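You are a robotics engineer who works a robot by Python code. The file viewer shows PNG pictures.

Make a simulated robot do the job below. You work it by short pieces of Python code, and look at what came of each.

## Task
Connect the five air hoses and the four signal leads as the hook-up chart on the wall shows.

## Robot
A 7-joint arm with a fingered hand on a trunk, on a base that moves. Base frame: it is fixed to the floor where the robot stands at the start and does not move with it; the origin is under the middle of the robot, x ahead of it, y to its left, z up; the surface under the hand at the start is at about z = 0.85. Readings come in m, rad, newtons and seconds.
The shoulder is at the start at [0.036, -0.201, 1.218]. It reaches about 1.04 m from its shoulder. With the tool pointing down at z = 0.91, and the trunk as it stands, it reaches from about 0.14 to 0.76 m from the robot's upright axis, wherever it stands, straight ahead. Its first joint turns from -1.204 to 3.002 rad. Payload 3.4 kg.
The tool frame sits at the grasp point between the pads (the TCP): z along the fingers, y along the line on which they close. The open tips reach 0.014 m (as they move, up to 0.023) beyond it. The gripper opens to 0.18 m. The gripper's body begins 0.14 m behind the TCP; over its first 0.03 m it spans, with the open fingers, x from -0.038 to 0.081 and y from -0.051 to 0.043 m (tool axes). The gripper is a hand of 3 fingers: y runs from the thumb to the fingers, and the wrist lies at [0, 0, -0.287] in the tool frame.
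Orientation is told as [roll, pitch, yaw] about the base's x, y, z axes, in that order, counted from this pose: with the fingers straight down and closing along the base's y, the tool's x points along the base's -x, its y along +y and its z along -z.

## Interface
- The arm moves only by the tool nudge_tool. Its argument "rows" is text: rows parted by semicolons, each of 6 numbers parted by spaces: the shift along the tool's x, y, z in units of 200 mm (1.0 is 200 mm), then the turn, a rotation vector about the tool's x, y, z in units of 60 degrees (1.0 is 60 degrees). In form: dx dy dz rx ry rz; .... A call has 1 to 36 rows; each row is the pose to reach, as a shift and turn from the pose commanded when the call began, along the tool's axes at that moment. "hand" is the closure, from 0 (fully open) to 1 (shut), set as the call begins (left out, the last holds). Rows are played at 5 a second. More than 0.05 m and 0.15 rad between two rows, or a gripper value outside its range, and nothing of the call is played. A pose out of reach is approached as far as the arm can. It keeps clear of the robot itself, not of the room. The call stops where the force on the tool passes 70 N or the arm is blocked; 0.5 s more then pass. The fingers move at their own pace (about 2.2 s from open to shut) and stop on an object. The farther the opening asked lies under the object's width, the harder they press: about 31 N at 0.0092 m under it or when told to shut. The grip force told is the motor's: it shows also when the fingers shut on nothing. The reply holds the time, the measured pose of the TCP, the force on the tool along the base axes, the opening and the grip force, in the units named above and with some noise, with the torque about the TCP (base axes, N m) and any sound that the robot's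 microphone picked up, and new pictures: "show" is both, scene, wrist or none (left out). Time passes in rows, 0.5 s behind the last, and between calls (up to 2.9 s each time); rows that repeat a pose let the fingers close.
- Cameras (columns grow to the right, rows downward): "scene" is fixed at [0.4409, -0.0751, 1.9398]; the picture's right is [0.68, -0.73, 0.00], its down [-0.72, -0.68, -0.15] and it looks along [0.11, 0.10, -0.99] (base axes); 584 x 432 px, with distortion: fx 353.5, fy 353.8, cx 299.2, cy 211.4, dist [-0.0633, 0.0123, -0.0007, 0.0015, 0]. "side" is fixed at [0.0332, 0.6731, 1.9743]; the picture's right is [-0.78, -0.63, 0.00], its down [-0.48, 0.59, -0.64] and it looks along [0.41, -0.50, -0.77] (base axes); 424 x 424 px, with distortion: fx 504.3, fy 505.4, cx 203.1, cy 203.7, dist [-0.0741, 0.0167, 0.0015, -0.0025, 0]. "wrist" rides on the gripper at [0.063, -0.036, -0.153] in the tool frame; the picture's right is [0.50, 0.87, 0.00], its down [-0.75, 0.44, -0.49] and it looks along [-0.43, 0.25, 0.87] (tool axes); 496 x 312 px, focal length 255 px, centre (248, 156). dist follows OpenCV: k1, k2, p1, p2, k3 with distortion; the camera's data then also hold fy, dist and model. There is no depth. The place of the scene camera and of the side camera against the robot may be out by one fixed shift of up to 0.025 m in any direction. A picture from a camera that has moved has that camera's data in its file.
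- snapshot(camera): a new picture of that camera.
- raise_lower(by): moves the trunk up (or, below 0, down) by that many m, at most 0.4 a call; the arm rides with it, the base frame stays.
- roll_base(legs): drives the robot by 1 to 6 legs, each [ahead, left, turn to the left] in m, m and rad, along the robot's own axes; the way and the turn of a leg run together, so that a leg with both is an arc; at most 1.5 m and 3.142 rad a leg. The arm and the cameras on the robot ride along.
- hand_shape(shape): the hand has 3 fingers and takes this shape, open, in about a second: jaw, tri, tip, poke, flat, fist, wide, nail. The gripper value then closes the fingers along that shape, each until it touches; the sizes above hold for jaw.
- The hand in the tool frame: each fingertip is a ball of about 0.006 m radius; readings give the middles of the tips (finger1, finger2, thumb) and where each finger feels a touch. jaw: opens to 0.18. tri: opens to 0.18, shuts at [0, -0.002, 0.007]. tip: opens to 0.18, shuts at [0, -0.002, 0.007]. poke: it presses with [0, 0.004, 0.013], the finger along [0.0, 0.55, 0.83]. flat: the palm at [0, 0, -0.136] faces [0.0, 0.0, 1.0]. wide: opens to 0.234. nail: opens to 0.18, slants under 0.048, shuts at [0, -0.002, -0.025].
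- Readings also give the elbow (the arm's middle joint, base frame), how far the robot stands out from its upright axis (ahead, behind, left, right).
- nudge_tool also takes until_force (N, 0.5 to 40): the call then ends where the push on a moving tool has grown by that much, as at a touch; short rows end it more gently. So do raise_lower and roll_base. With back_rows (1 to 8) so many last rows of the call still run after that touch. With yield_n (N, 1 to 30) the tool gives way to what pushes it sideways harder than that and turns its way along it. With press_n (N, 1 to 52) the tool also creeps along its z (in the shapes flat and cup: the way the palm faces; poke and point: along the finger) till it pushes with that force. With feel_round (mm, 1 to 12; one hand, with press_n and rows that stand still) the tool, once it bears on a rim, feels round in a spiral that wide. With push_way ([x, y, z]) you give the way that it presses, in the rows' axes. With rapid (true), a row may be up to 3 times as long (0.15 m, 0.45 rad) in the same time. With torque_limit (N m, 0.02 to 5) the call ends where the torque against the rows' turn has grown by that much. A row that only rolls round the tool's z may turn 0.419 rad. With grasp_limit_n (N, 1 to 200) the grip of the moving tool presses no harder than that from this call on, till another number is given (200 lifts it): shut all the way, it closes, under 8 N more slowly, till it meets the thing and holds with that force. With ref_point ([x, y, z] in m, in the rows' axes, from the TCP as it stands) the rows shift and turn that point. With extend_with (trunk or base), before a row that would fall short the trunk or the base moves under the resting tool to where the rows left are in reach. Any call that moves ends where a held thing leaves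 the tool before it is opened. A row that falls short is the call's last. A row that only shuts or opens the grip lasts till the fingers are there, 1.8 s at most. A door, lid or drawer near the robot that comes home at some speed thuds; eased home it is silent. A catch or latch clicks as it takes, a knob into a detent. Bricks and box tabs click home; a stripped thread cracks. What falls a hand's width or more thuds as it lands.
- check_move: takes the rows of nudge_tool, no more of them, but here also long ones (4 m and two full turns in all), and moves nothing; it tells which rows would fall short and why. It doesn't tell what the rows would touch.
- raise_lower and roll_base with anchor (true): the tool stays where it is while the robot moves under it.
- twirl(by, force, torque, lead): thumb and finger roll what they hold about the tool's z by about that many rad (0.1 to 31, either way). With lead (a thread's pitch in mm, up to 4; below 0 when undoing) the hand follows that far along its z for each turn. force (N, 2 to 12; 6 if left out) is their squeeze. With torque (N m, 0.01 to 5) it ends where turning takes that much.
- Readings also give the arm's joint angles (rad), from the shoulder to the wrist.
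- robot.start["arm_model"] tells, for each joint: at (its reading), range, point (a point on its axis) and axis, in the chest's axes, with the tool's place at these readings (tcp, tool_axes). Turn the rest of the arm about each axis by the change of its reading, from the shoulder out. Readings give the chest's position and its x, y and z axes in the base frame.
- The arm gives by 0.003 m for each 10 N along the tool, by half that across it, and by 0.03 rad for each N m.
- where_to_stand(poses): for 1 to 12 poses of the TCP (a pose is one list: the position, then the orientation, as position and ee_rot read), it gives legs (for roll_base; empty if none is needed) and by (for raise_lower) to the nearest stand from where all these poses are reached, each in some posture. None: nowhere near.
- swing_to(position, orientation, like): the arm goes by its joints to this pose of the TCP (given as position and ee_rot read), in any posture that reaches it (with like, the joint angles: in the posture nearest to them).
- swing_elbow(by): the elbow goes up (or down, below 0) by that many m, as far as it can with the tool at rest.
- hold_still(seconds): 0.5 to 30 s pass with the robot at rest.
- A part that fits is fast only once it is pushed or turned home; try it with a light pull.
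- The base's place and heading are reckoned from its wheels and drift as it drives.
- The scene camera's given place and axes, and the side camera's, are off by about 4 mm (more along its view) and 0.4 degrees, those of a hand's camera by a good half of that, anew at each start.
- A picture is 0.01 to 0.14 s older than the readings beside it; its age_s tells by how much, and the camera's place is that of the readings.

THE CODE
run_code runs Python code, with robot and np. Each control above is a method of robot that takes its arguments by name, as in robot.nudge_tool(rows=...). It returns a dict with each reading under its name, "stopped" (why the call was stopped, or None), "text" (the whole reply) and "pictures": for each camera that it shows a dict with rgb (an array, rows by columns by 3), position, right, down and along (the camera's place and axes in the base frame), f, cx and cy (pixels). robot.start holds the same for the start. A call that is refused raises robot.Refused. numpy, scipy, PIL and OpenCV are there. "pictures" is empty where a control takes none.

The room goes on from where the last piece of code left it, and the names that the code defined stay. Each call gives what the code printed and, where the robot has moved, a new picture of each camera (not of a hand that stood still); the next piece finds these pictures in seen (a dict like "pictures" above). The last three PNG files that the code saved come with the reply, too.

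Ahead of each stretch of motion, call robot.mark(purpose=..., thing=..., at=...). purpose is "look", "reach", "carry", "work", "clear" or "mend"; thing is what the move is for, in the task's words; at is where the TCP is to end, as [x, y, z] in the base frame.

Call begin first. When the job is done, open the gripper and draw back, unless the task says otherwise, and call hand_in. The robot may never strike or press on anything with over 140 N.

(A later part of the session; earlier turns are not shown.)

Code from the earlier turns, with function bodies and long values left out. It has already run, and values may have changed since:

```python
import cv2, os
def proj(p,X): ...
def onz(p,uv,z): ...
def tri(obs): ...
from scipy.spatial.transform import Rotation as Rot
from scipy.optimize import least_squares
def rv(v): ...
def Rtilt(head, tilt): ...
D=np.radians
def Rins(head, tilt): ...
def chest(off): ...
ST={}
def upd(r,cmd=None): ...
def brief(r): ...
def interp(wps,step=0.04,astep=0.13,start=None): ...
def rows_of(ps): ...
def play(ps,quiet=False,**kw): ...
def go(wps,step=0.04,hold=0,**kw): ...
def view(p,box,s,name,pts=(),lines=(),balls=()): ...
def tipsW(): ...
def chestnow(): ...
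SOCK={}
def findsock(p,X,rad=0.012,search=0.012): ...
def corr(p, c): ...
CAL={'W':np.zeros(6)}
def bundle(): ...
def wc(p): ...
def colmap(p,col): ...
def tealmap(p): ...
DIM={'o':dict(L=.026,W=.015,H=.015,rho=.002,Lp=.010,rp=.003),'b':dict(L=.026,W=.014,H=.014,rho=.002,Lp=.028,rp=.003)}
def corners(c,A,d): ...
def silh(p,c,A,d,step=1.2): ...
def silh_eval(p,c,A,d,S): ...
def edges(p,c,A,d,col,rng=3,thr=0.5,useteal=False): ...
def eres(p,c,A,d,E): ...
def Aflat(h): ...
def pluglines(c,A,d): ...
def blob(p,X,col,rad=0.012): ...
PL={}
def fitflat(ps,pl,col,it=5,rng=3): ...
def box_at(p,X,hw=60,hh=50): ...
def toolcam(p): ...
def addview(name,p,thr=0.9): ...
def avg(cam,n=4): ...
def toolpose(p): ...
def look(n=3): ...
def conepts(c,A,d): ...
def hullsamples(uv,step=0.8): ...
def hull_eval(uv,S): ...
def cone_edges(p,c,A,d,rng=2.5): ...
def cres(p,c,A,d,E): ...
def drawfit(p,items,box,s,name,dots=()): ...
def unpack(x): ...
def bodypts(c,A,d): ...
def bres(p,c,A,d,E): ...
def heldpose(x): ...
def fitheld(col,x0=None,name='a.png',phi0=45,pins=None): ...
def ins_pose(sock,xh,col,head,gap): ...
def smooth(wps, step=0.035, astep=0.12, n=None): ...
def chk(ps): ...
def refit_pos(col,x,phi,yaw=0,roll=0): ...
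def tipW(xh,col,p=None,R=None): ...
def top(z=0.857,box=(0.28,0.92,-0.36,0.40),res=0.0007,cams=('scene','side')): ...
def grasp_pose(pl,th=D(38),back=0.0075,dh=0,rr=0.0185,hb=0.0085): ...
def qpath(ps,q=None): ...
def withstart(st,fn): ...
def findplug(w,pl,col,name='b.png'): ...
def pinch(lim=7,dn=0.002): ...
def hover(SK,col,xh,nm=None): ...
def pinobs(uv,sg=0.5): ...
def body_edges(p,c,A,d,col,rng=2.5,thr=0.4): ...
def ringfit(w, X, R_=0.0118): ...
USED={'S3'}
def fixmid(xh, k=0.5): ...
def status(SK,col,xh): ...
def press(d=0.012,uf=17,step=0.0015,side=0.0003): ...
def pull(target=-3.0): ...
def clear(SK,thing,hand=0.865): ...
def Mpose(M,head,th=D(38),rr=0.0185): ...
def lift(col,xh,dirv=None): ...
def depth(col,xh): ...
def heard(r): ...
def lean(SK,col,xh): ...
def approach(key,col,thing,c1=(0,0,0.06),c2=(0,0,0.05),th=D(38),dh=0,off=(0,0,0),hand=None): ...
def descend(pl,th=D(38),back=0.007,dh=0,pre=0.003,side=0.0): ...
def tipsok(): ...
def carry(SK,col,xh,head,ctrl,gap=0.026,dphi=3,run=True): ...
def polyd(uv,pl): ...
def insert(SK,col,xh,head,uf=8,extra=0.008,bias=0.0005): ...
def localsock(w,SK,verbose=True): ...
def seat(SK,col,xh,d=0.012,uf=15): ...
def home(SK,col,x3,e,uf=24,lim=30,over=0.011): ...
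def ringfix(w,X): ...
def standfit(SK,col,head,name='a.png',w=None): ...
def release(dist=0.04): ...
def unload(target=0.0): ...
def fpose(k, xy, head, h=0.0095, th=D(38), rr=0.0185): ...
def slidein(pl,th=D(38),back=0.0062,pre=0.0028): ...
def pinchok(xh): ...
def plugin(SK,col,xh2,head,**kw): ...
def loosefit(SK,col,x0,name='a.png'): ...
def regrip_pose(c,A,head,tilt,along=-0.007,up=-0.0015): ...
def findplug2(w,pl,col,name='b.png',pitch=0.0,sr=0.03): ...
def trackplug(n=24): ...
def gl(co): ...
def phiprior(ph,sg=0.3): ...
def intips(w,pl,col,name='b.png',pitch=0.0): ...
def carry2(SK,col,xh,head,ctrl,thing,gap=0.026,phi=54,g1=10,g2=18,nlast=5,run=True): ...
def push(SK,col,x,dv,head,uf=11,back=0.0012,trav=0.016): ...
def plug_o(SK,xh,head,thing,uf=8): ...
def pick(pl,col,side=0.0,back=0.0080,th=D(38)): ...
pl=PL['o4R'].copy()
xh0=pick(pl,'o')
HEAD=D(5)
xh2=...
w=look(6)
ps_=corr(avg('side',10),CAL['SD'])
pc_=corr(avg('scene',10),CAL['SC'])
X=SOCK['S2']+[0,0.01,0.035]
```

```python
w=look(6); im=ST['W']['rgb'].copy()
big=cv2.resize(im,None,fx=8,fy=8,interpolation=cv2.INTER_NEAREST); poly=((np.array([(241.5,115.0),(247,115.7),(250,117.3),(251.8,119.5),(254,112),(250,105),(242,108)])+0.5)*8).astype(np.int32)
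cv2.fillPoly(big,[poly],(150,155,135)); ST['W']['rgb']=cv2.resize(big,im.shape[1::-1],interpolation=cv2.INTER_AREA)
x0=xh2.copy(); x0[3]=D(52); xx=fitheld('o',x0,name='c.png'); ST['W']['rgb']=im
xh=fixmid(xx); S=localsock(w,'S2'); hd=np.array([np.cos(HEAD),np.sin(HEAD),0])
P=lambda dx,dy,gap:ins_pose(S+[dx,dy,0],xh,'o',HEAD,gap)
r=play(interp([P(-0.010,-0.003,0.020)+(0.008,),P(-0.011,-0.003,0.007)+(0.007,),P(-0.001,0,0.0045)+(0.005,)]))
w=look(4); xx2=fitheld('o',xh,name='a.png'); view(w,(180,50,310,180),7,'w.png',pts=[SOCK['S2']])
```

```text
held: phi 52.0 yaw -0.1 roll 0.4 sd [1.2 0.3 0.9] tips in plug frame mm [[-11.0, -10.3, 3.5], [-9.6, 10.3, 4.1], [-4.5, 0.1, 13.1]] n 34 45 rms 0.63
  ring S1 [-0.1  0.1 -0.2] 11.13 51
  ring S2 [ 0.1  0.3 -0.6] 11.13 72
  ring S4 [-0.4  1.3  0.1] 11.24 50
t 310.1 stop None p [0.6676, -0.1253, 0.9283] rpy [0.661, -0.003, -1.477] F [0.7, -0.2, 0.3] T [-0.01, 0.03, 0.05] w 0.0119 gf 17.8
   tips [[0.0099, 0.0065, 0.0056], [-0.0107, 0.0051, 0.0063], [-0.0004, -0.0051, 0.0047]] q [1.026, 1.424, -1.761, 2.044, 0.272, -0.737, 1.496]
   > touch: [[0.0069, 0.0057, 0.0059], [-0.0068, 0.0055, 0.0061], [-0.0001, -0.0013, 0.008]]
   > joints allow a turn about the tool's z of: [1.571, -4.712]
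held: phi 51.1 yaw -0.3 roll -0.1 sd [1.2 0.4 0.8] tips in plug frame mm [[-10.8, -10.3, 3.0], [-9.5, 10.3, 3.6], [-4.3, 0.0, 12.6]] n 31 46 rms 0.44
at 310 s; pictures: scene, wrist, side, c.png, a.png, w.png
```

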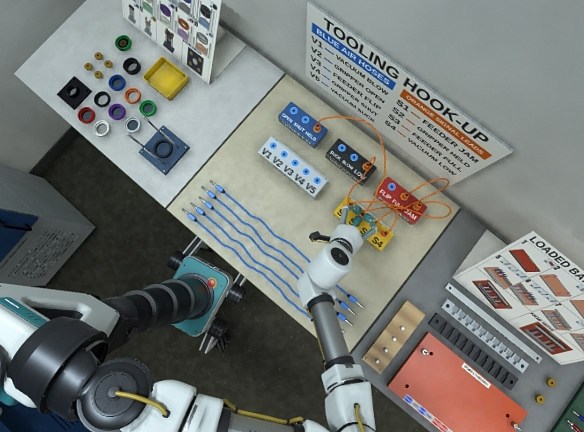

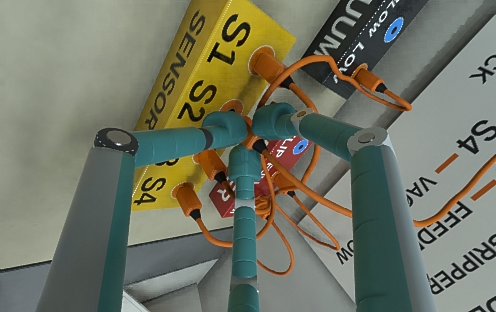

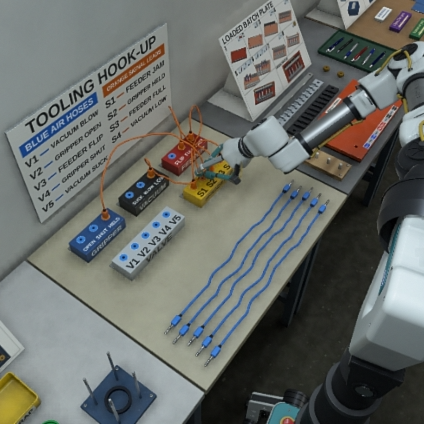

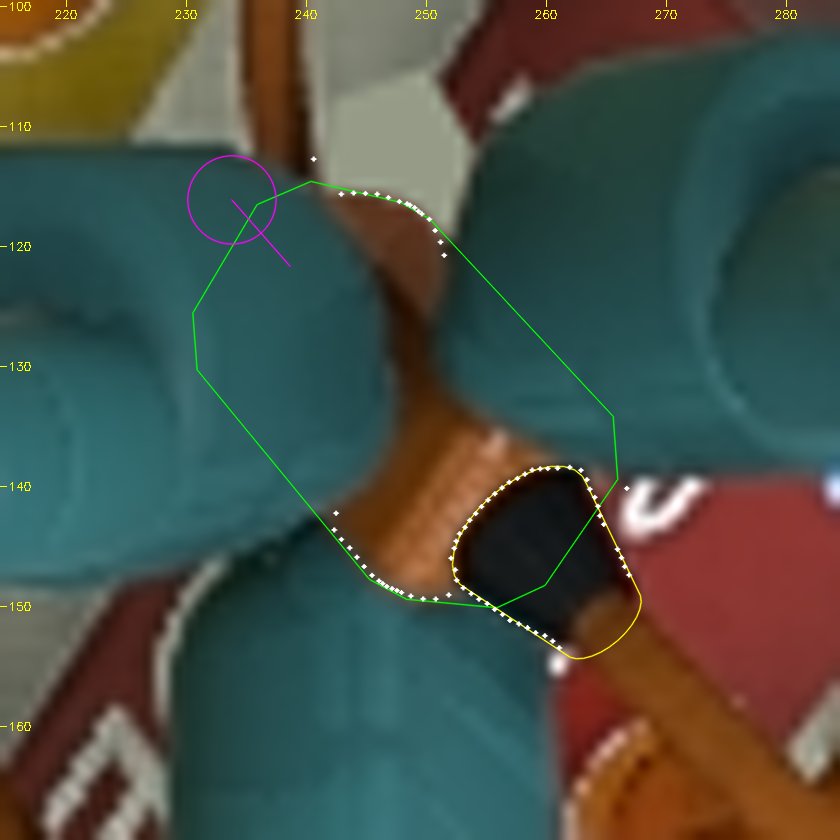

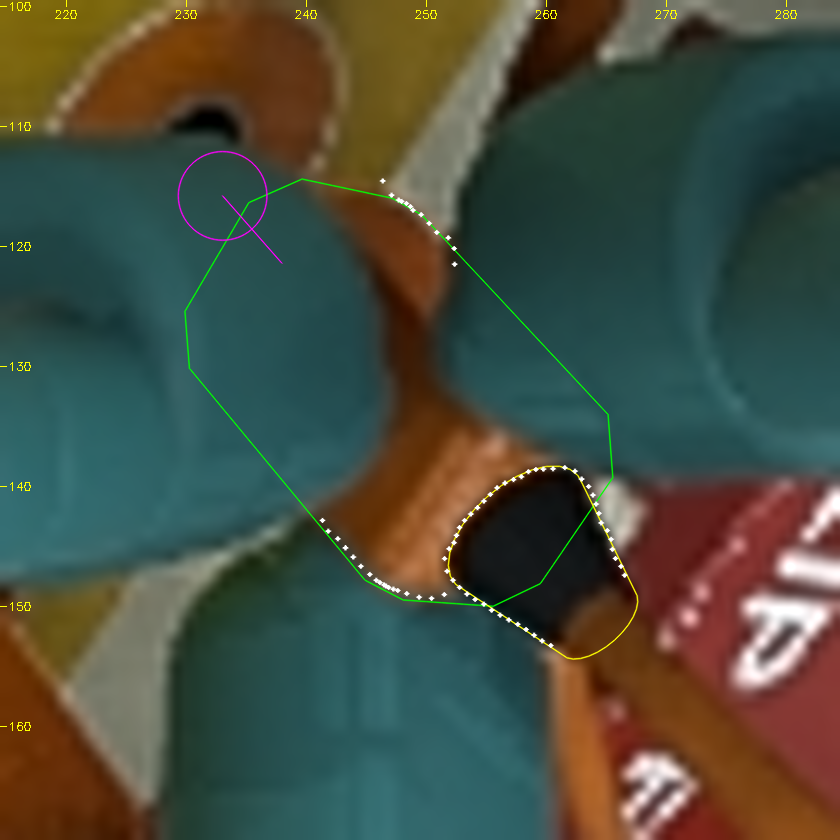

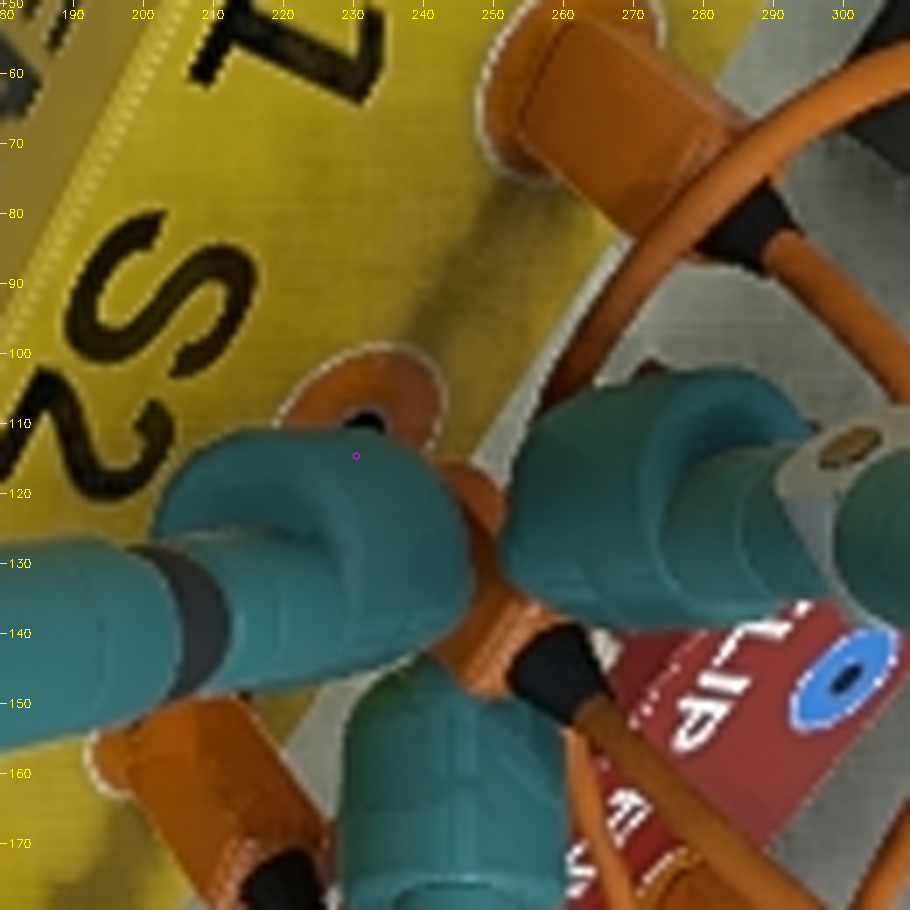

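```python
def insert(SK,col,xh,head,uf=8,extra=0.008,bias=0.0005,step=0.003):
    w=wc(ST['W']); S=localsock(w,SK)-bias*np.array([np.cos(head),np.sin(head),0]); ST['S']=S; Lp=DIM[col]['Lp']; e=tipW(xh,col)-S; print('tip-S at hover',(e*1e3).round(1))
    robot.mark(purpose='work',thing=('orange signal lead' if col=='o' else 'blue air hose')+': push plug into '+SK,at=ins_pose(S,xh,col,head,-Lp)[0].tolist())
    return go([ins_pose(S,xh,col,head,min(0.007,e[2]-0.001))+(0.012,),ins_pose(S,xh,col,head,-Lp-extra)+(step,)],until_force=uf)
xh=fixmid(xx2,k=-0.5); print(((xh-xx2)[:3]*1e3).round(1))
ok,x,dv=plug_o('S2',xh,HEAD,'orange signal lead 4'); print(ok)
if ok: top()
```

```text
[ 0.6 -0.4 -1.4]
  ring S1 [-1.8  2.1 -0.1] 11.12 40
  ring S2 [-1.8  2.5 -0. ] 11.19 30
tip-S at hover [-1.9  0.6  4.4]
t 312.4 stop stopped in row 9: the force on the tool changed by as much as was asked; the commanded pose now lies on the row's line, as far along as the tool got p [0.6699, -0.1258, 0.9144] rpy [0.68, -0.008, -1.488] F [-0.4, 0.8, -0.8] T [-0.02, 0.01, 0.02] w 0.0114 gf 18.6
   tips [[0.0112, 0.0029, 0.0062], [-0.01, 0.003, 0.0058], [0.0002, -0.0017, 0.0031]] q [0.983, 1.403, -1.758, 2.012, 0.19, -0.728, 1.567]
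   > touch: [[0.0067, 0.0026, 0.0054], [-0.0071, 0.0034, 0.0067], [0.0003, 0.0006, 0.0055]]
   > joints allow a turn about the tool's z of: [1.571, -4.712]
   > stopped in row 9: the force on the tool changed by as much as was asked; the commanded pose now lies on the row's line, as far along as the tool got
  ring S1 [-2.9  1.7 -0.2] 11.02 37
held: phi 53.4 yaw 0.1 roll -0.0 sd [2.1 0.5 0.8] tips in plug frame mm [[-5.4, -10.6, 5.1], [-5.7, 10.6, 5.2], [-5.1, 0.4, 10.6]] n 19 47 rms 0.27
rear-S [ 0.7  0.6 29.2] axis [ 0.04  -0.006 -0.999] tip-S [ 2.2  0.4 -6.8]
t 314.2 stop stopped in row 7: the force on the tool changed by as much as was asked; the commanded pose now lies on the row's line, as far along as the tool got p [0.6679, -0.1259, 0.9143] rpy [0.686, -0.006, -1.488] F [0.2, 0.2, 1.8] T [-0.04, -0.04, -0.01] w 0.011 gf 18.2
   tips [[0.0112, 0.0029, 0.0062], [-0.0103, 0.0038, 0.0067], [0.001, 0.0002, 0.0019]] q [0.97, 1.403, -1.751, 2.009, 0.176, -0.721, 1.58]
   > touch: [[0.0077, 0.0029, 0.0058], [-0.0071, 0.0036, 0.0062], [0.0004, 0.0019, 0.0058]]
   > joints allow a turn about the tool's z of: [1.571, -4.712]
   > stopped in row 7: the force on the tool changed by as much as was asked; the commanded pose now lies on the row's line, as far along as the tool got
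  ring S1 [ 0.4 -0.3 -0.1] 11.19 47
  ring S4 [0.1 0.2 0.1] 11.28 47
held: phi 56.2 yaw 0.4 roll -0.2 sd [2.  0.6 0.9] tips in plug frame mm [[-5.1, -10.7, 6.4], [-5.0, 10.8, 5.5], [-7.1, -0.6, 11.1]] n 21 46 rms 0.35
rear-S [-1.3  0.6 30. ] axis [ 0.096 -0.004 -0.995] tip-S [ 2.1  0.5 -5.8]
False
at 314 s; pictures: scene, wrist, side, a.png
```

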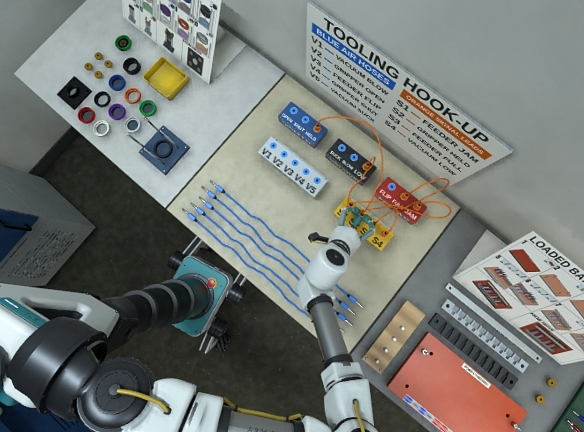

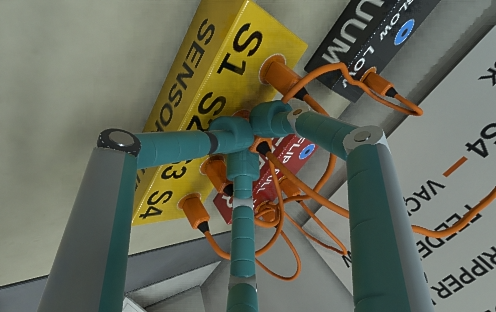

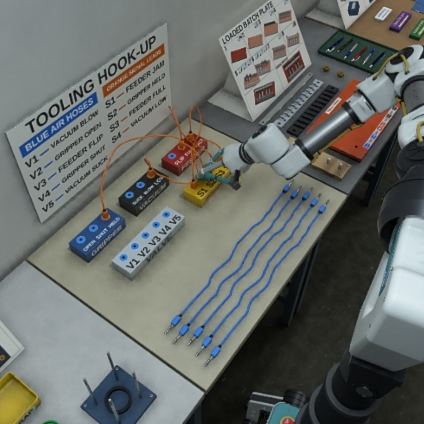

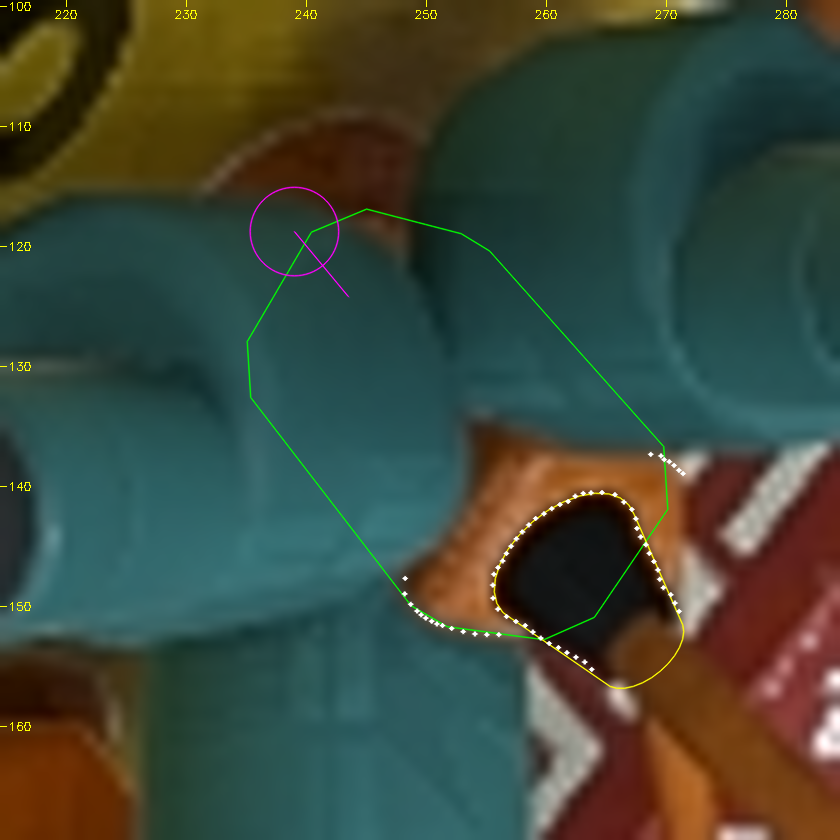

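```python
robot.mark(purpose='mend',thing='orange signal lead 4: grip the plug in S2 anew from above',at=(SOCK['S2']+[0,0,0.045]).tolist())
p0,Rr=ST['cp'].copy(),ST['cR'].copy()
r=play([(p0+[0,0,0.001],Rr),(p0+[0.0005,0,0.0015],Rr),(p0+[0.001,0,0.003],Rr)],hand=0.87,grasp_limit_n=7); w=look(6); view(w,(190,70,310,190),8,'b.png',pts=[SOCK['S2']])
```

```text
t 315.7 stop None p [0.6686, -0.1264, 0.9148] rpy [0.679, -0.01, -1.485] F [0.1, -0.6, -0.4] T [0.01, -0.01, 0.02] w 0.0236 gf 0.0
   tips [[0.0159, 0.0086, 0.0068], [-0.0161, 0.0095, 0.0069], [0.0005, -0.0178, 0.0071]] q [0.976, 1.403, -1.749, 2.014, 0.194, -0.731, 1.562]
   > joints allow a turn about the tool's z of: [1.571, -4.712]
at 316 s; pictures: scene, wrist, side, b.png
```

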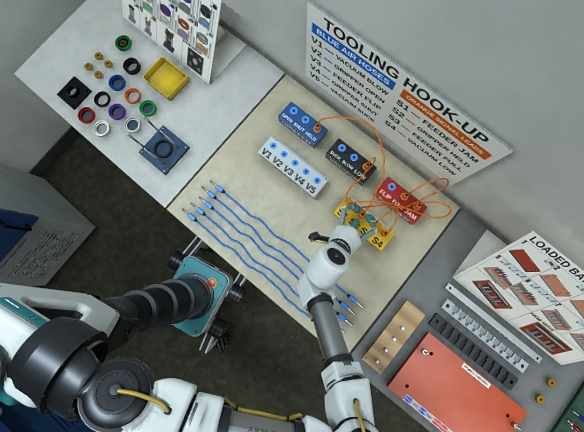

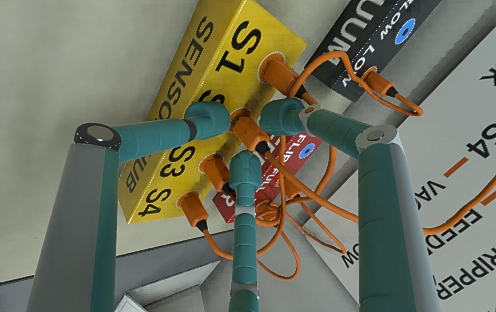

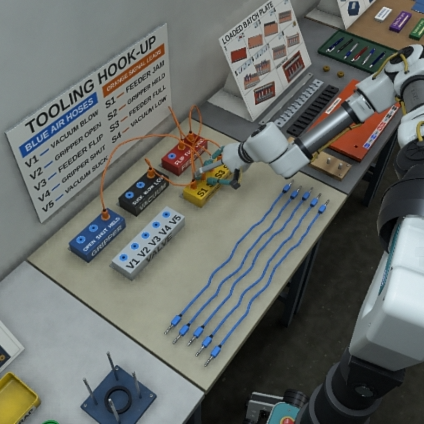

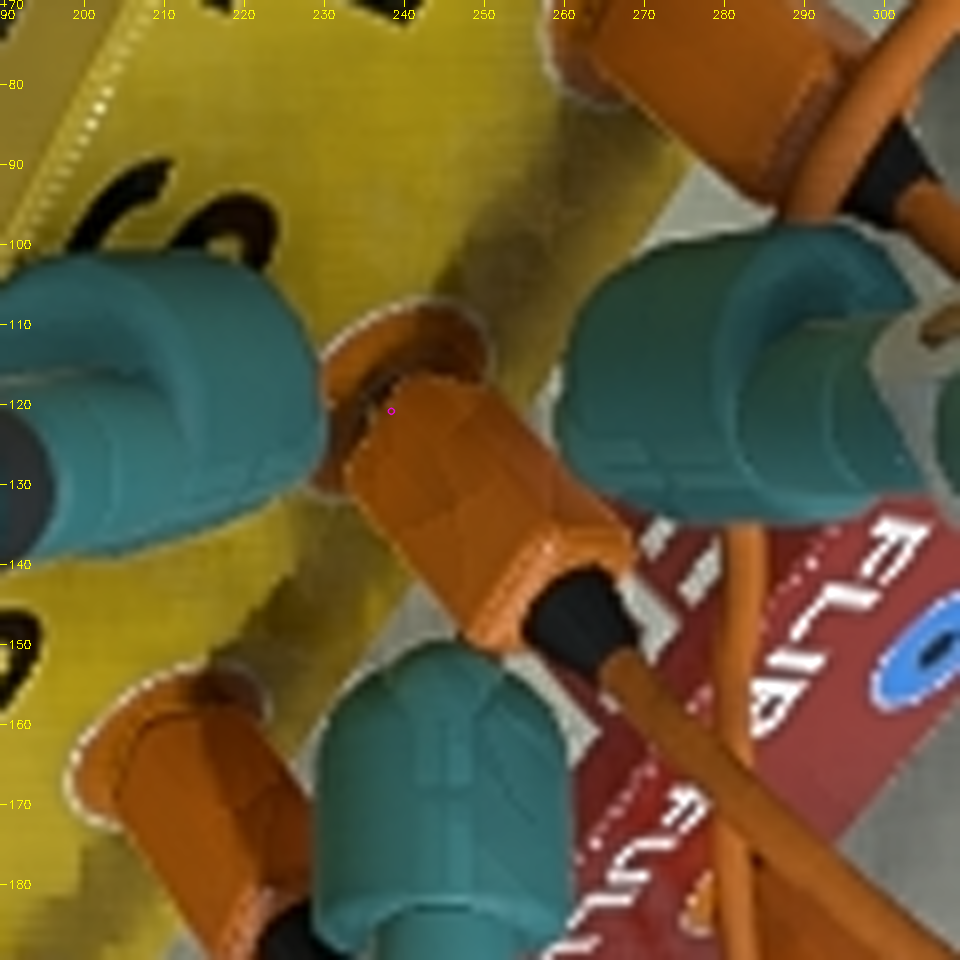

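```python
c,A,S=loosefit('S2','o',[0.006,HEAD,0,0],name='c.png'); rear=c-A[:,0]*0.013
Rv=Rins(HEAD,D(1)); tp=rear+[0,0,0.0092]-Rv@np.array([0,0,0.007])
ps=smooth([(ST['cp']+[0.002,0,0.014],ST['cR']@rv(Rot.from_matrix(ST['cR'].T@Rv).as_rotvec()*0.4)),(tp,Rv)],astep=0.10)
t=robot.check_move(rows=rows_of(ps))['text']; print(t, qpath(ps)[-1][0].round(2))
if t.startswith('every row'):
    r=play(ps+[ps[-1]]); c,A,S=loosefit('S2','o',[0.006,HEAD,0,0]); rear=c-A[:,0]*0.013
    print('tips rel. rear',((np.array(tipsW())-rear)*1e3).round(1).tolist())
```

```text
S2 depth mm 9.0 [21.7  2.9  6.8] rear-S [ 3.3 -1.4 26.7] 0.7
every row is in reach
fingertips at the last pose, as now bent (base frame): [[0.692, -0.11, 0.926], [0.695, -0.141, 0.926], [0.666, -0.128, 0.926]] [ 1.23  1.11 -1.52  1.61  1.39 -1.31  0.69]
t 317.9 stop None p [0.6836, -0.1271, 0.9343] rpy [0.017, 0.004, -1.482] F [-0.5, -0.9, 0.0] T [0.02, 0.0, 0.0] w 0.0227 gf 0.0
   tips [[0.0152, 0.0088, 0.0071], [-0.0161, 0.0095, 0.0069], [0.0005, -0.0178, 0.0071]] q [1.353, 1.126, -1.676, 1.642, 1.436, -1.262, 0.709]
   > joints allow a turn about the tool's z of: [2.269, -3.665]
S2 depth mm -21.8 [-17.4  -9.   -6.1] rear-S [-6.2  9.2 56.7] 0.71
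tips rel. rear [[16.0, 5.6, -19.4], [19.4, -25.5, -19.3], [-9.2, -11.4, -19.9]]
at 318 s; pictures: scene, wrist, side, c.png, a.png
```

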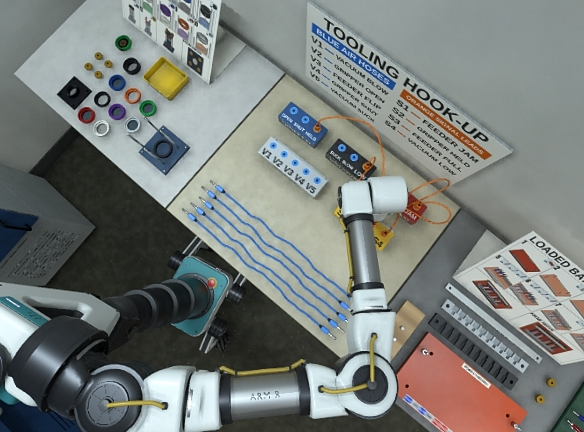

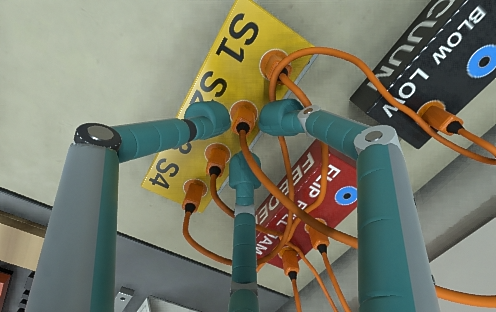

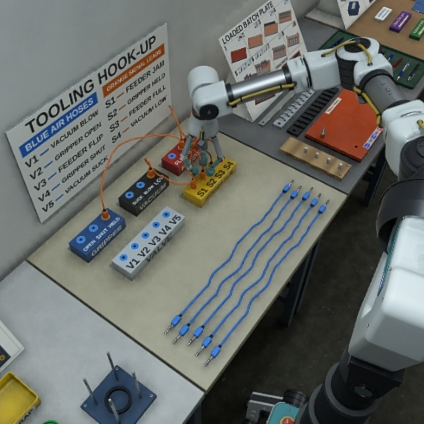

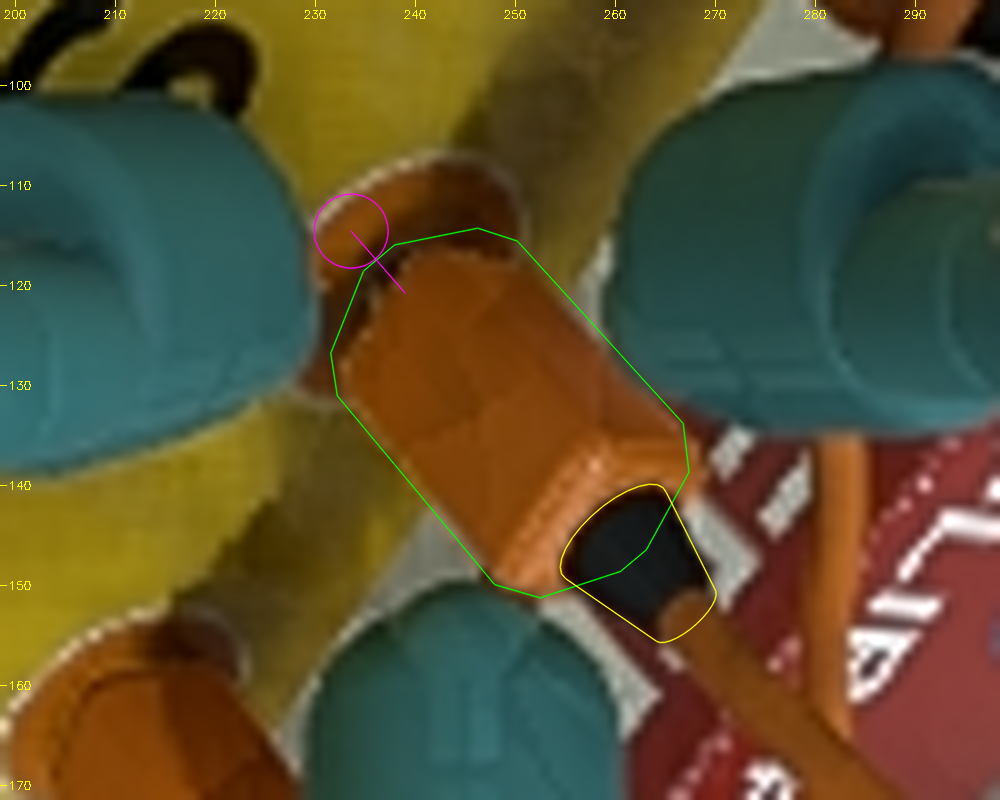

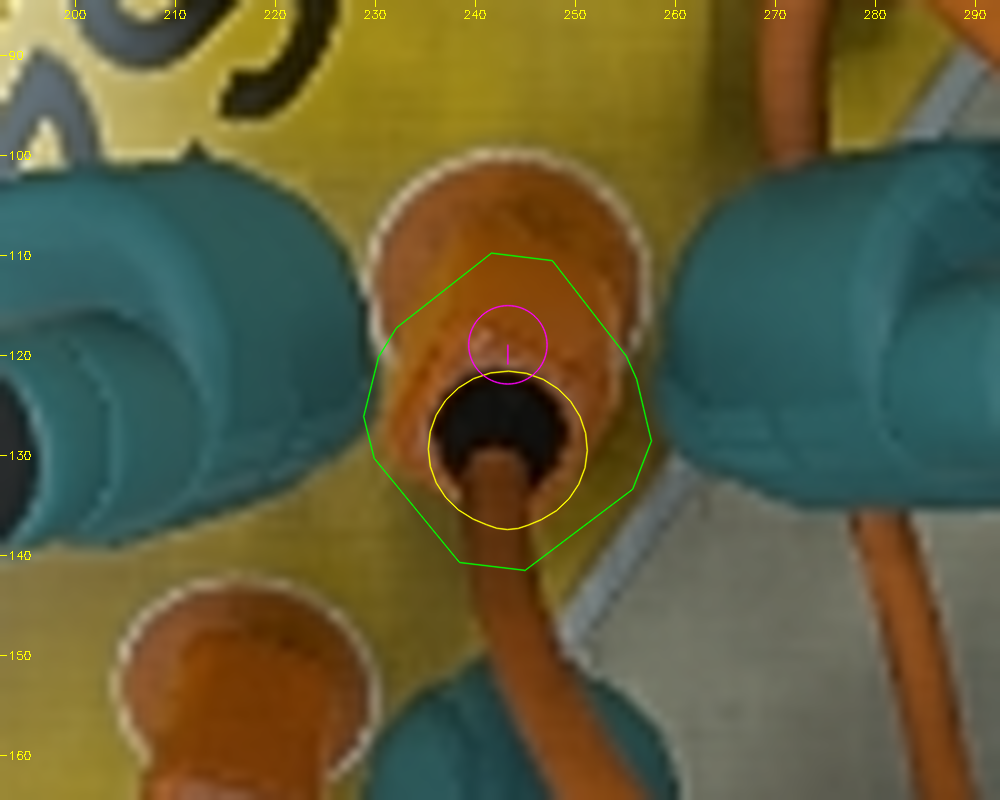

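```python
w1=w; w2=wc(ST['W'])
def conefit(w,X0,col='o',head=0):
    d=DIM[col]; a=np.array([0,0,-1.]); up=-np.array([np.cos(head),np.sin(head),0]); A=np.stack([a,np.cross(up,a),up],1); x=np.array(X0[:2],float)
    c=lambda y:np.r_[y,X0[2]-0.013]
    for it in range(4):
        E=cone_edges(w,c(x),A,d,rng=4 if it<2 else 2); s=least_squares(lambda y:cres(w,c(y),A,d,E),x,x_scale=0.001,loss='soft_l1',f_scale=0.4); x=s.x
    return proj(w,np.r_[x,X0[2]]),np.std(s.fun),len(s.fun)
u1=conefit(w1,onz(w1,(260.3,145.3),0.9205)); u2=conefit(w2,onz(w2,(242.4,127.7),0.9205)); print(u1,u2)
S1=ringfix(w1,localsock(w1,'S2',False)); S2_=ringfix(w2,localsock(w2,'S2',False)); print(S1,S2_)
w1s=dict(w1,position=w1['position']+S2_[0]-S1[0])
X,e=tri([(w1s,u1[0]),(w2,u2[0])]); print('rear-S',((X-S2_[0])*1e3).round(1),e)
print('tips rel. rear',((np.array(tipsW())-X)*1e3).round(1).tolist(),'axis',((ST['p']-X)*1e3).round(1))
```

```text
(array([260.33358815, 145.34982044]), np.float64(0.3086448692492273), 45) (array([242.45290379, 127.68275565]), np.float64(0.14427076855322704), 43)
(array([ 0.68052733, -0.12517455,  0.89043856]), 49) (array([ 0.67929852, -0.125169  ,  0.89086173]), 84)
rear-S [-0.8  0.2 30. ] [array([0.02003296, 0.01120749]), array([-0.0027047 ,  0.03989993])]
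tips rel. rear [[10.6, 14.6, 7.3], [14.0, -16.5, 7.4], [-14.6, -2.4, 6.8]] axis [ 3.  -1.4 14.2]
at 318 s; pictures: none, as the robot has not moved
```

```python
Rr=ST['cR'].copy(); T=np.array(tipsW()); tgt=ST['cp']+np.r_[(X[:2]+S2_[0][:2])/2-T.mean(0)[:2],X[2]+0.0088-T[:,2].mean()]
r=play([(tgt,Rr)],quiet=True)
r=play([(tgt,Rr)]*2,hand=1.0,grasp_limit_n=10); w=look(3); view(w,(195,85,295,175),10,'b.png')
print('tips rel. rear',((np.array(tipsW())-X)*1e3).round(1).tolist())
```

```text
t 320.2 stop None p [0.6824, -0.1246, 0.9347] rpy [0.019, 0.006, -1.483] F [1.9, -1.0, 1.7] T [0.03, -0.11, -0.01] w 0.0027 gf 9.7
   tips [[0.0079, 0.0055, 0.0079], [-0.0087, 0.0052, 0.008], [-0.0004, -0.006, 0.0073]] q [1.353, 1.131, -1.676, 1.658, 1.429, -1.262, 0.721]
   > mean force: [0.68, -0.14, 0.99]
   > touch: [[0.0067, 0.0074, 0.0155], [-0.007, 0.007, 0.0143], [-0.0002, -0.0027, 0.0072]]
   > joints allow a turn about the tool's z of: [2.269, -3.665]
tips rel. rear [[7.3, 8.3, 7.2], [8.5, -8.3, 7.1], [-3.4, -1.0, 7.6]]
at 320 s; pictures: scene, wrist, side, b.png
```

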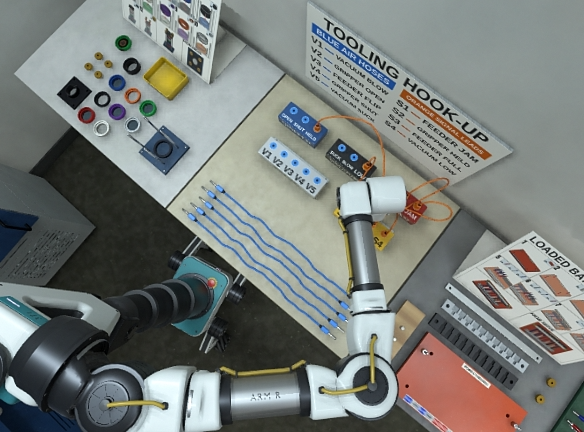

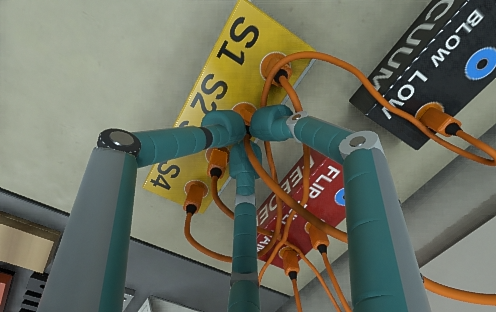

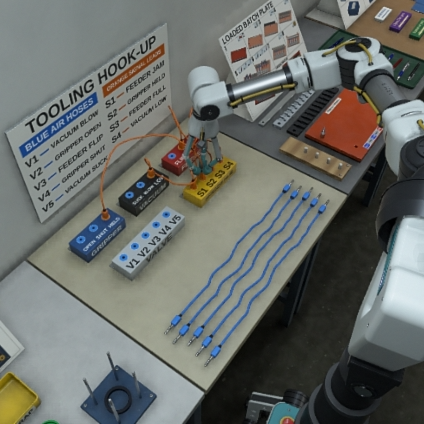

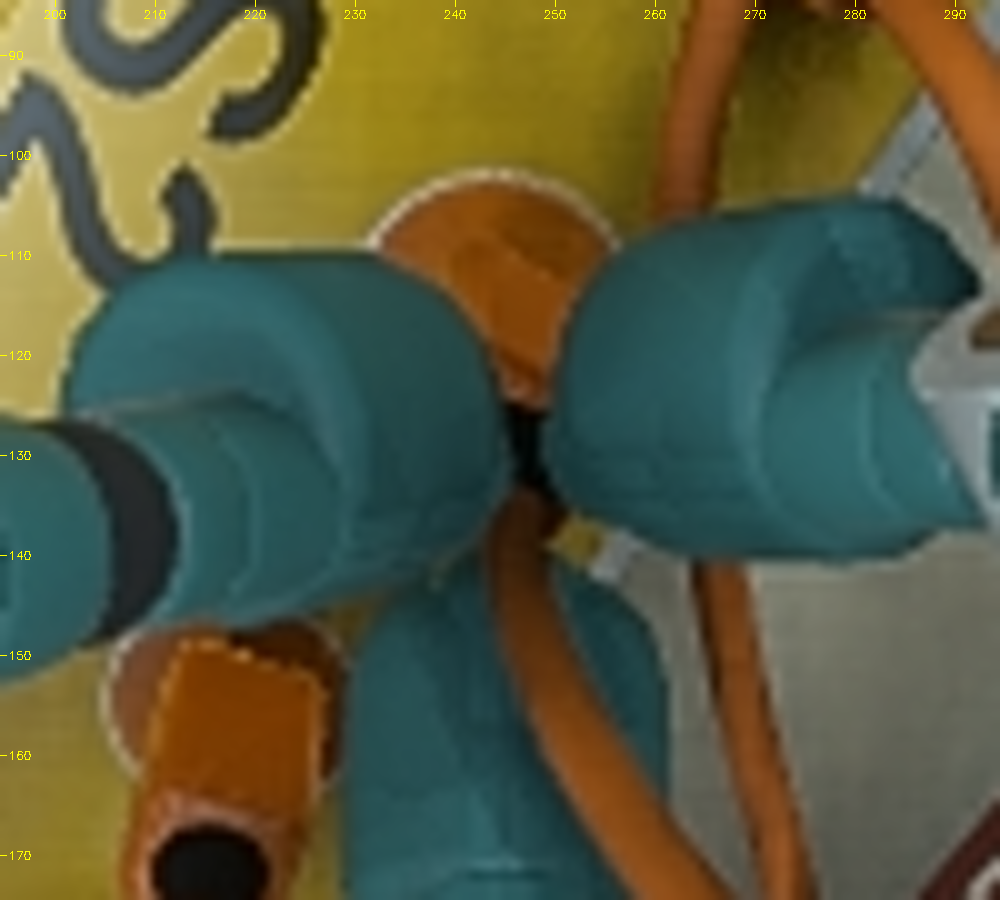

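```python
p0,Rr=ST['cp'].copy(),ST['cR'].copy(); e=np.array([-0.0010,-0.0010,0])
robot.mark(purpose='work',thing='orange signal lead 4: press plug home in S2',at=(p0+e-[0,0,0.005]).tolist())
r=go([(p0+e-[0,0,0.001],Rr,0.003),(p0+e-[0,0,0.020],Rr,0.002)],until_force=18)
w=look(3); view(w,(195,85,295,175),10,'b.png'); print('tips rel. S',((np.array(tipsW())-localsock(w,'S2',False))*1e3).round(1).tolist())
```

```text
t 322.6 stop stopped in row 9: the force on the tool changed by as much as was asked; the commanded pose now lies on the row's line, as far along as the tool got p [0.6833, -0.126, 0.9315] rpy [0.034, 0.005, -1.482] F [-1.0, 0.6, 3.0] T [0.06, -0.05, 0.03] w 0.0041 gf 10.4
   tips [[0.0082, 0.0056, 0.0085], [-0.0087, 0.0052, 0.008], [0.0, -0.0065, 0.0054]] q [1.34, 1.131, -1.667, 1.653, 1.419, -1.246, 0.716]
   > touch: [[0.0068, 0.0072, 0.0152], [-0.0069, 0.0062, 0.0152], [0.0005, -0.0038, 0.009]]
   > joints allow a turn about the tool's z of: [2.269, -3.665]
   > stopped in row 9: the force on the tool changed by as much as was asked; the commanded pose now lies on the row's line, as far along as the tool got
tips rel. S [[8.8, 8.2, 33.2], [9.9, -8.7, 33.6], [-2.6, -1.1, 35.9]]
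at 323 s; pictures: scene, wrist, side, b.png
```

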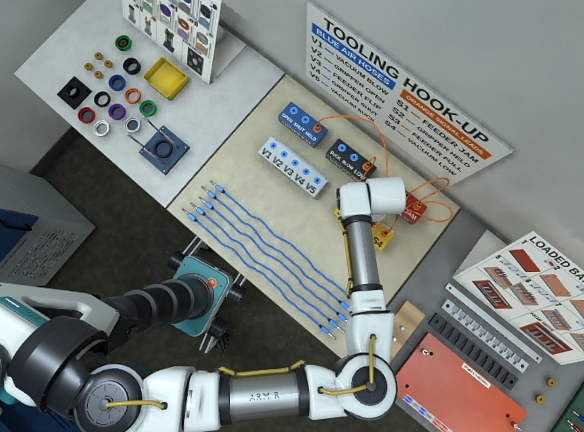

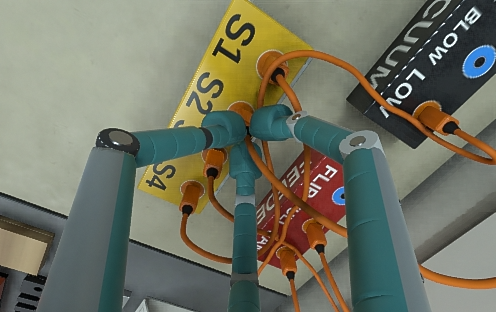

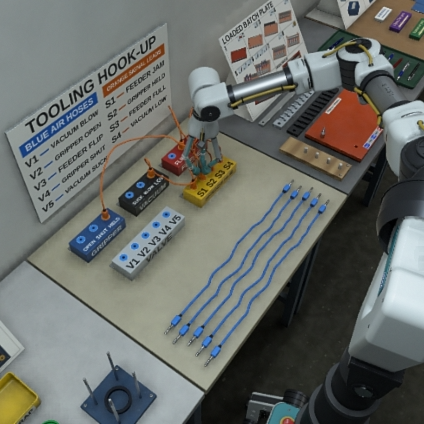

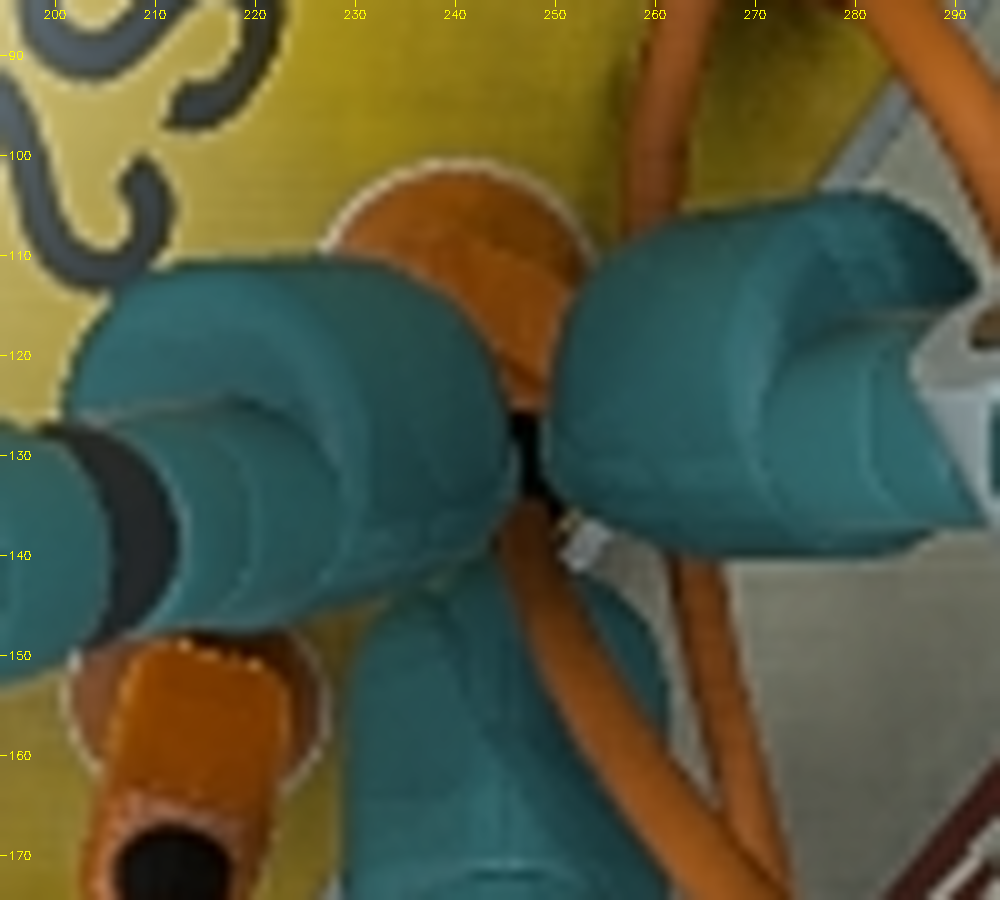

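```python
w=look(6); S=localsock(w,'S2'); o=ringfix(w,S); print(o,S)
S=o[0] if o[1]>25 else S
Xr=onz(w,(247.6,131.2),S[2]+0.0285); print('rear-S',((Xr-S)*1e3).round(1),'TCP-S',((ST['p']-S)*1e3).round(1))
p0,Rr=ST['cp'].copy(),ST['cR'].copy(); e=-np.r_[(Xr-S)[:2],0]; hd=np.array([np.cos(HEAD),np.sin(HEAD),0])
if np.linalg.norm(e)<0.006:
    r=go([(p0+e,Rr,0.0025),(p0+e-hd*0.0008-[0,0,0.005],Rr,0.0025),(p0+e-hd*0.002-[0,0,0.018],Rr,0.002)],until_force=18)
    w=look(3); view(w,(195,85,295,175),10,'b.png'); print('tips rel. S',((np.array(tipsW())-localsock(w,'S2',False))*1e3).round(1).tolist())
```

```text
ring S1 [-2.1 -0.2 -0.2] 11.07 38
  ring S4 [-2.1  1.  -0.2] 11.16 50
(array([ 0.67933424, -0.1258489 ,  0.8902888 ]), 49) [ 0.67924812 -0.12527952  0.8902888 ]
rear-S [ 5.   1.7 28.5] TCP-S [ 3.6  0.  41.5]
t 325.6 stop stopped in row 13: the force on the tool changed by as much as was asked; the commanded pose now lies on the row's line, as far along as the tool got p [0.6824, -0.1259, 0.9296] rpy [0.049, 0.009, -1.486] F [-1.7, 2.2, 3.2] T [0.08, -0.02, 0.01] w 0.0021 gf 10.6
   tips [[0.0091, 0.0057, 0.0084], [-0.0087, 0.0052, 0.008], [-0.0003, -0.0064, 0.0068]] q [1.325, 1.145, -1.658, 1.67, 1.4, -1.229, 0.73]
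   > touch: [[0.0067, 0.0074, 0.0149], [-0.0077, 0.0072, 0.0152], [-0.0001, -0.0026, 0.0091]]
   > joints allow a turn about the tool's z of: [2.269, -3.665]
   > heard: snap
   > stopped in row 13: the force on the tool changed by as much as was asked; the commanded pose now lies on the row's line, as far along as the tool got
tips rel. S [[6.6, 9.2, 33.0], [7.6, -8.6, 33.2], [-4.7, -1.2, 33.9]]
at 326 s; pictures: scene, wrist, side, b.png
```

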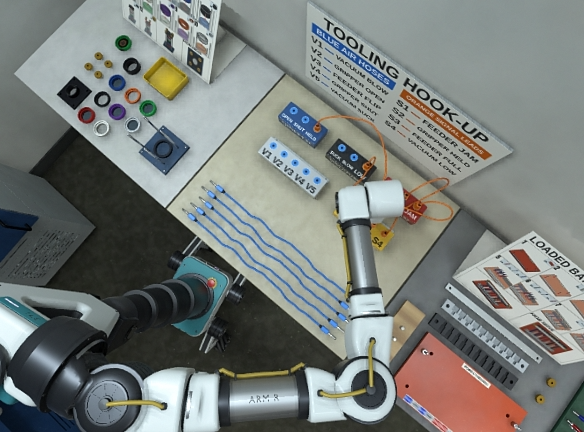

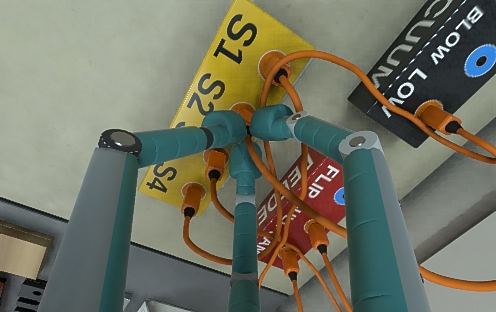

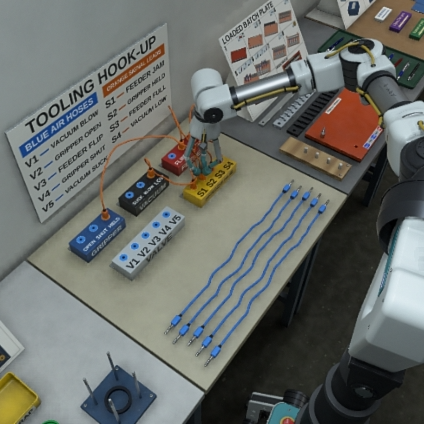

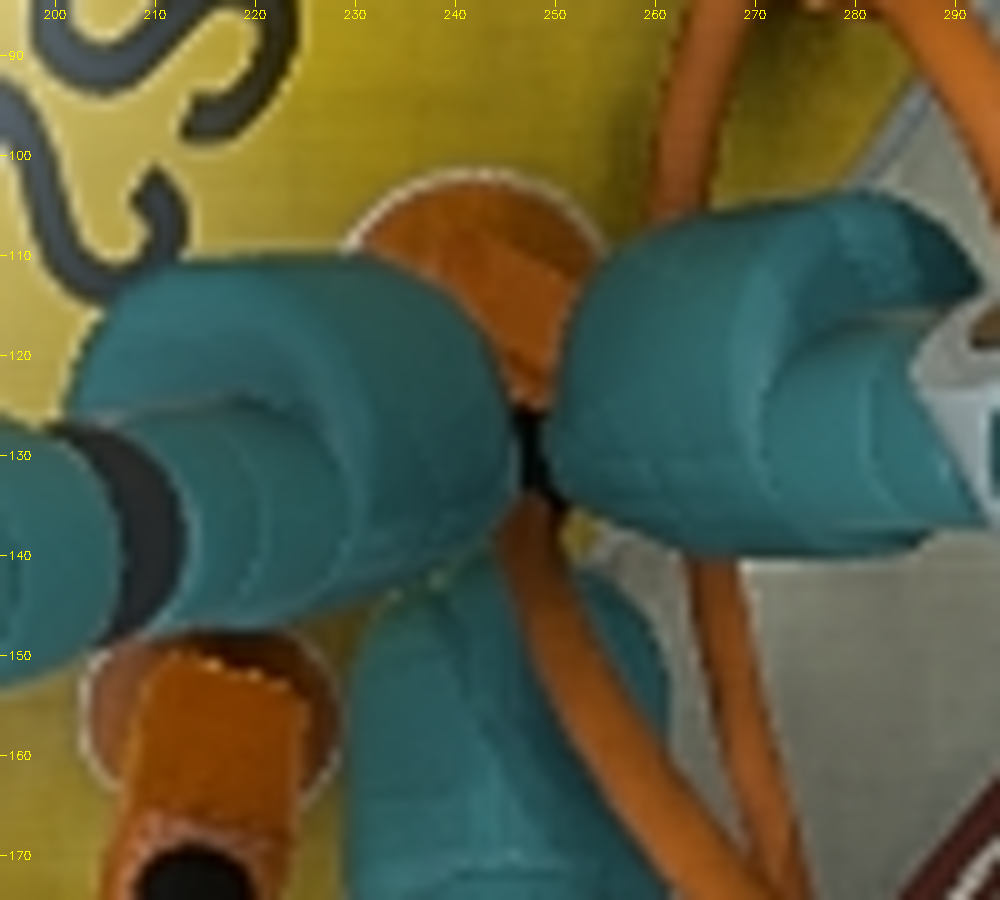

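```python
p0,Rr=ST['cp'].copy(),ST['cR'].copy(); Rb=Rins(HEAD,D(18))
robot.mark(purpose='clear',thing='orange signal lead 4 in S2',at=(p0+[-0.035,0,0.03]).tolist())
ps=[(p0+[0,0,0.002],Rr),(p0+[0,0,0.005],Rr)]+interp([(p0+[-0.008,0,0.014],Rins(HEAD,D(6))),(p0+[-0.035,-0.002,0.028],Rb)],0.015,start=(p0+[0,0,0.005],Rr))
r=play(ps,hand=0.865,grasp_limit_n=12); USED.add('S2'); standfit('S2','o',HEAD); top()
```

```text
t 327.4 stop None p [0.6484, -0.1281, 0.9577] rpy [0.31, -0.002, -1.479] F [0.8, -0.1, -1.0] T [0.04, 0.01, 0.0] w 0.0244 gf 0.2
   tips [[0.016, 0.0094, 0.0071], [-0.0156, 0.01, 0.0071], [0.0006, -0.0188, 0.0065]] q [1.255, 1.382, -1.67, 2.053, 1.037, -1.056, 0.995]
   > joints allow a turn about the tool's z of: [1.92, -4.014]
  own ring shift [-0.1 -0.   0. ] 76
S2 gap mm 3.5 [ 9.3  0.1 -0. ]
at 327 s; pictures: scene, wrist, side, a.png, t1.png, t2.png
```

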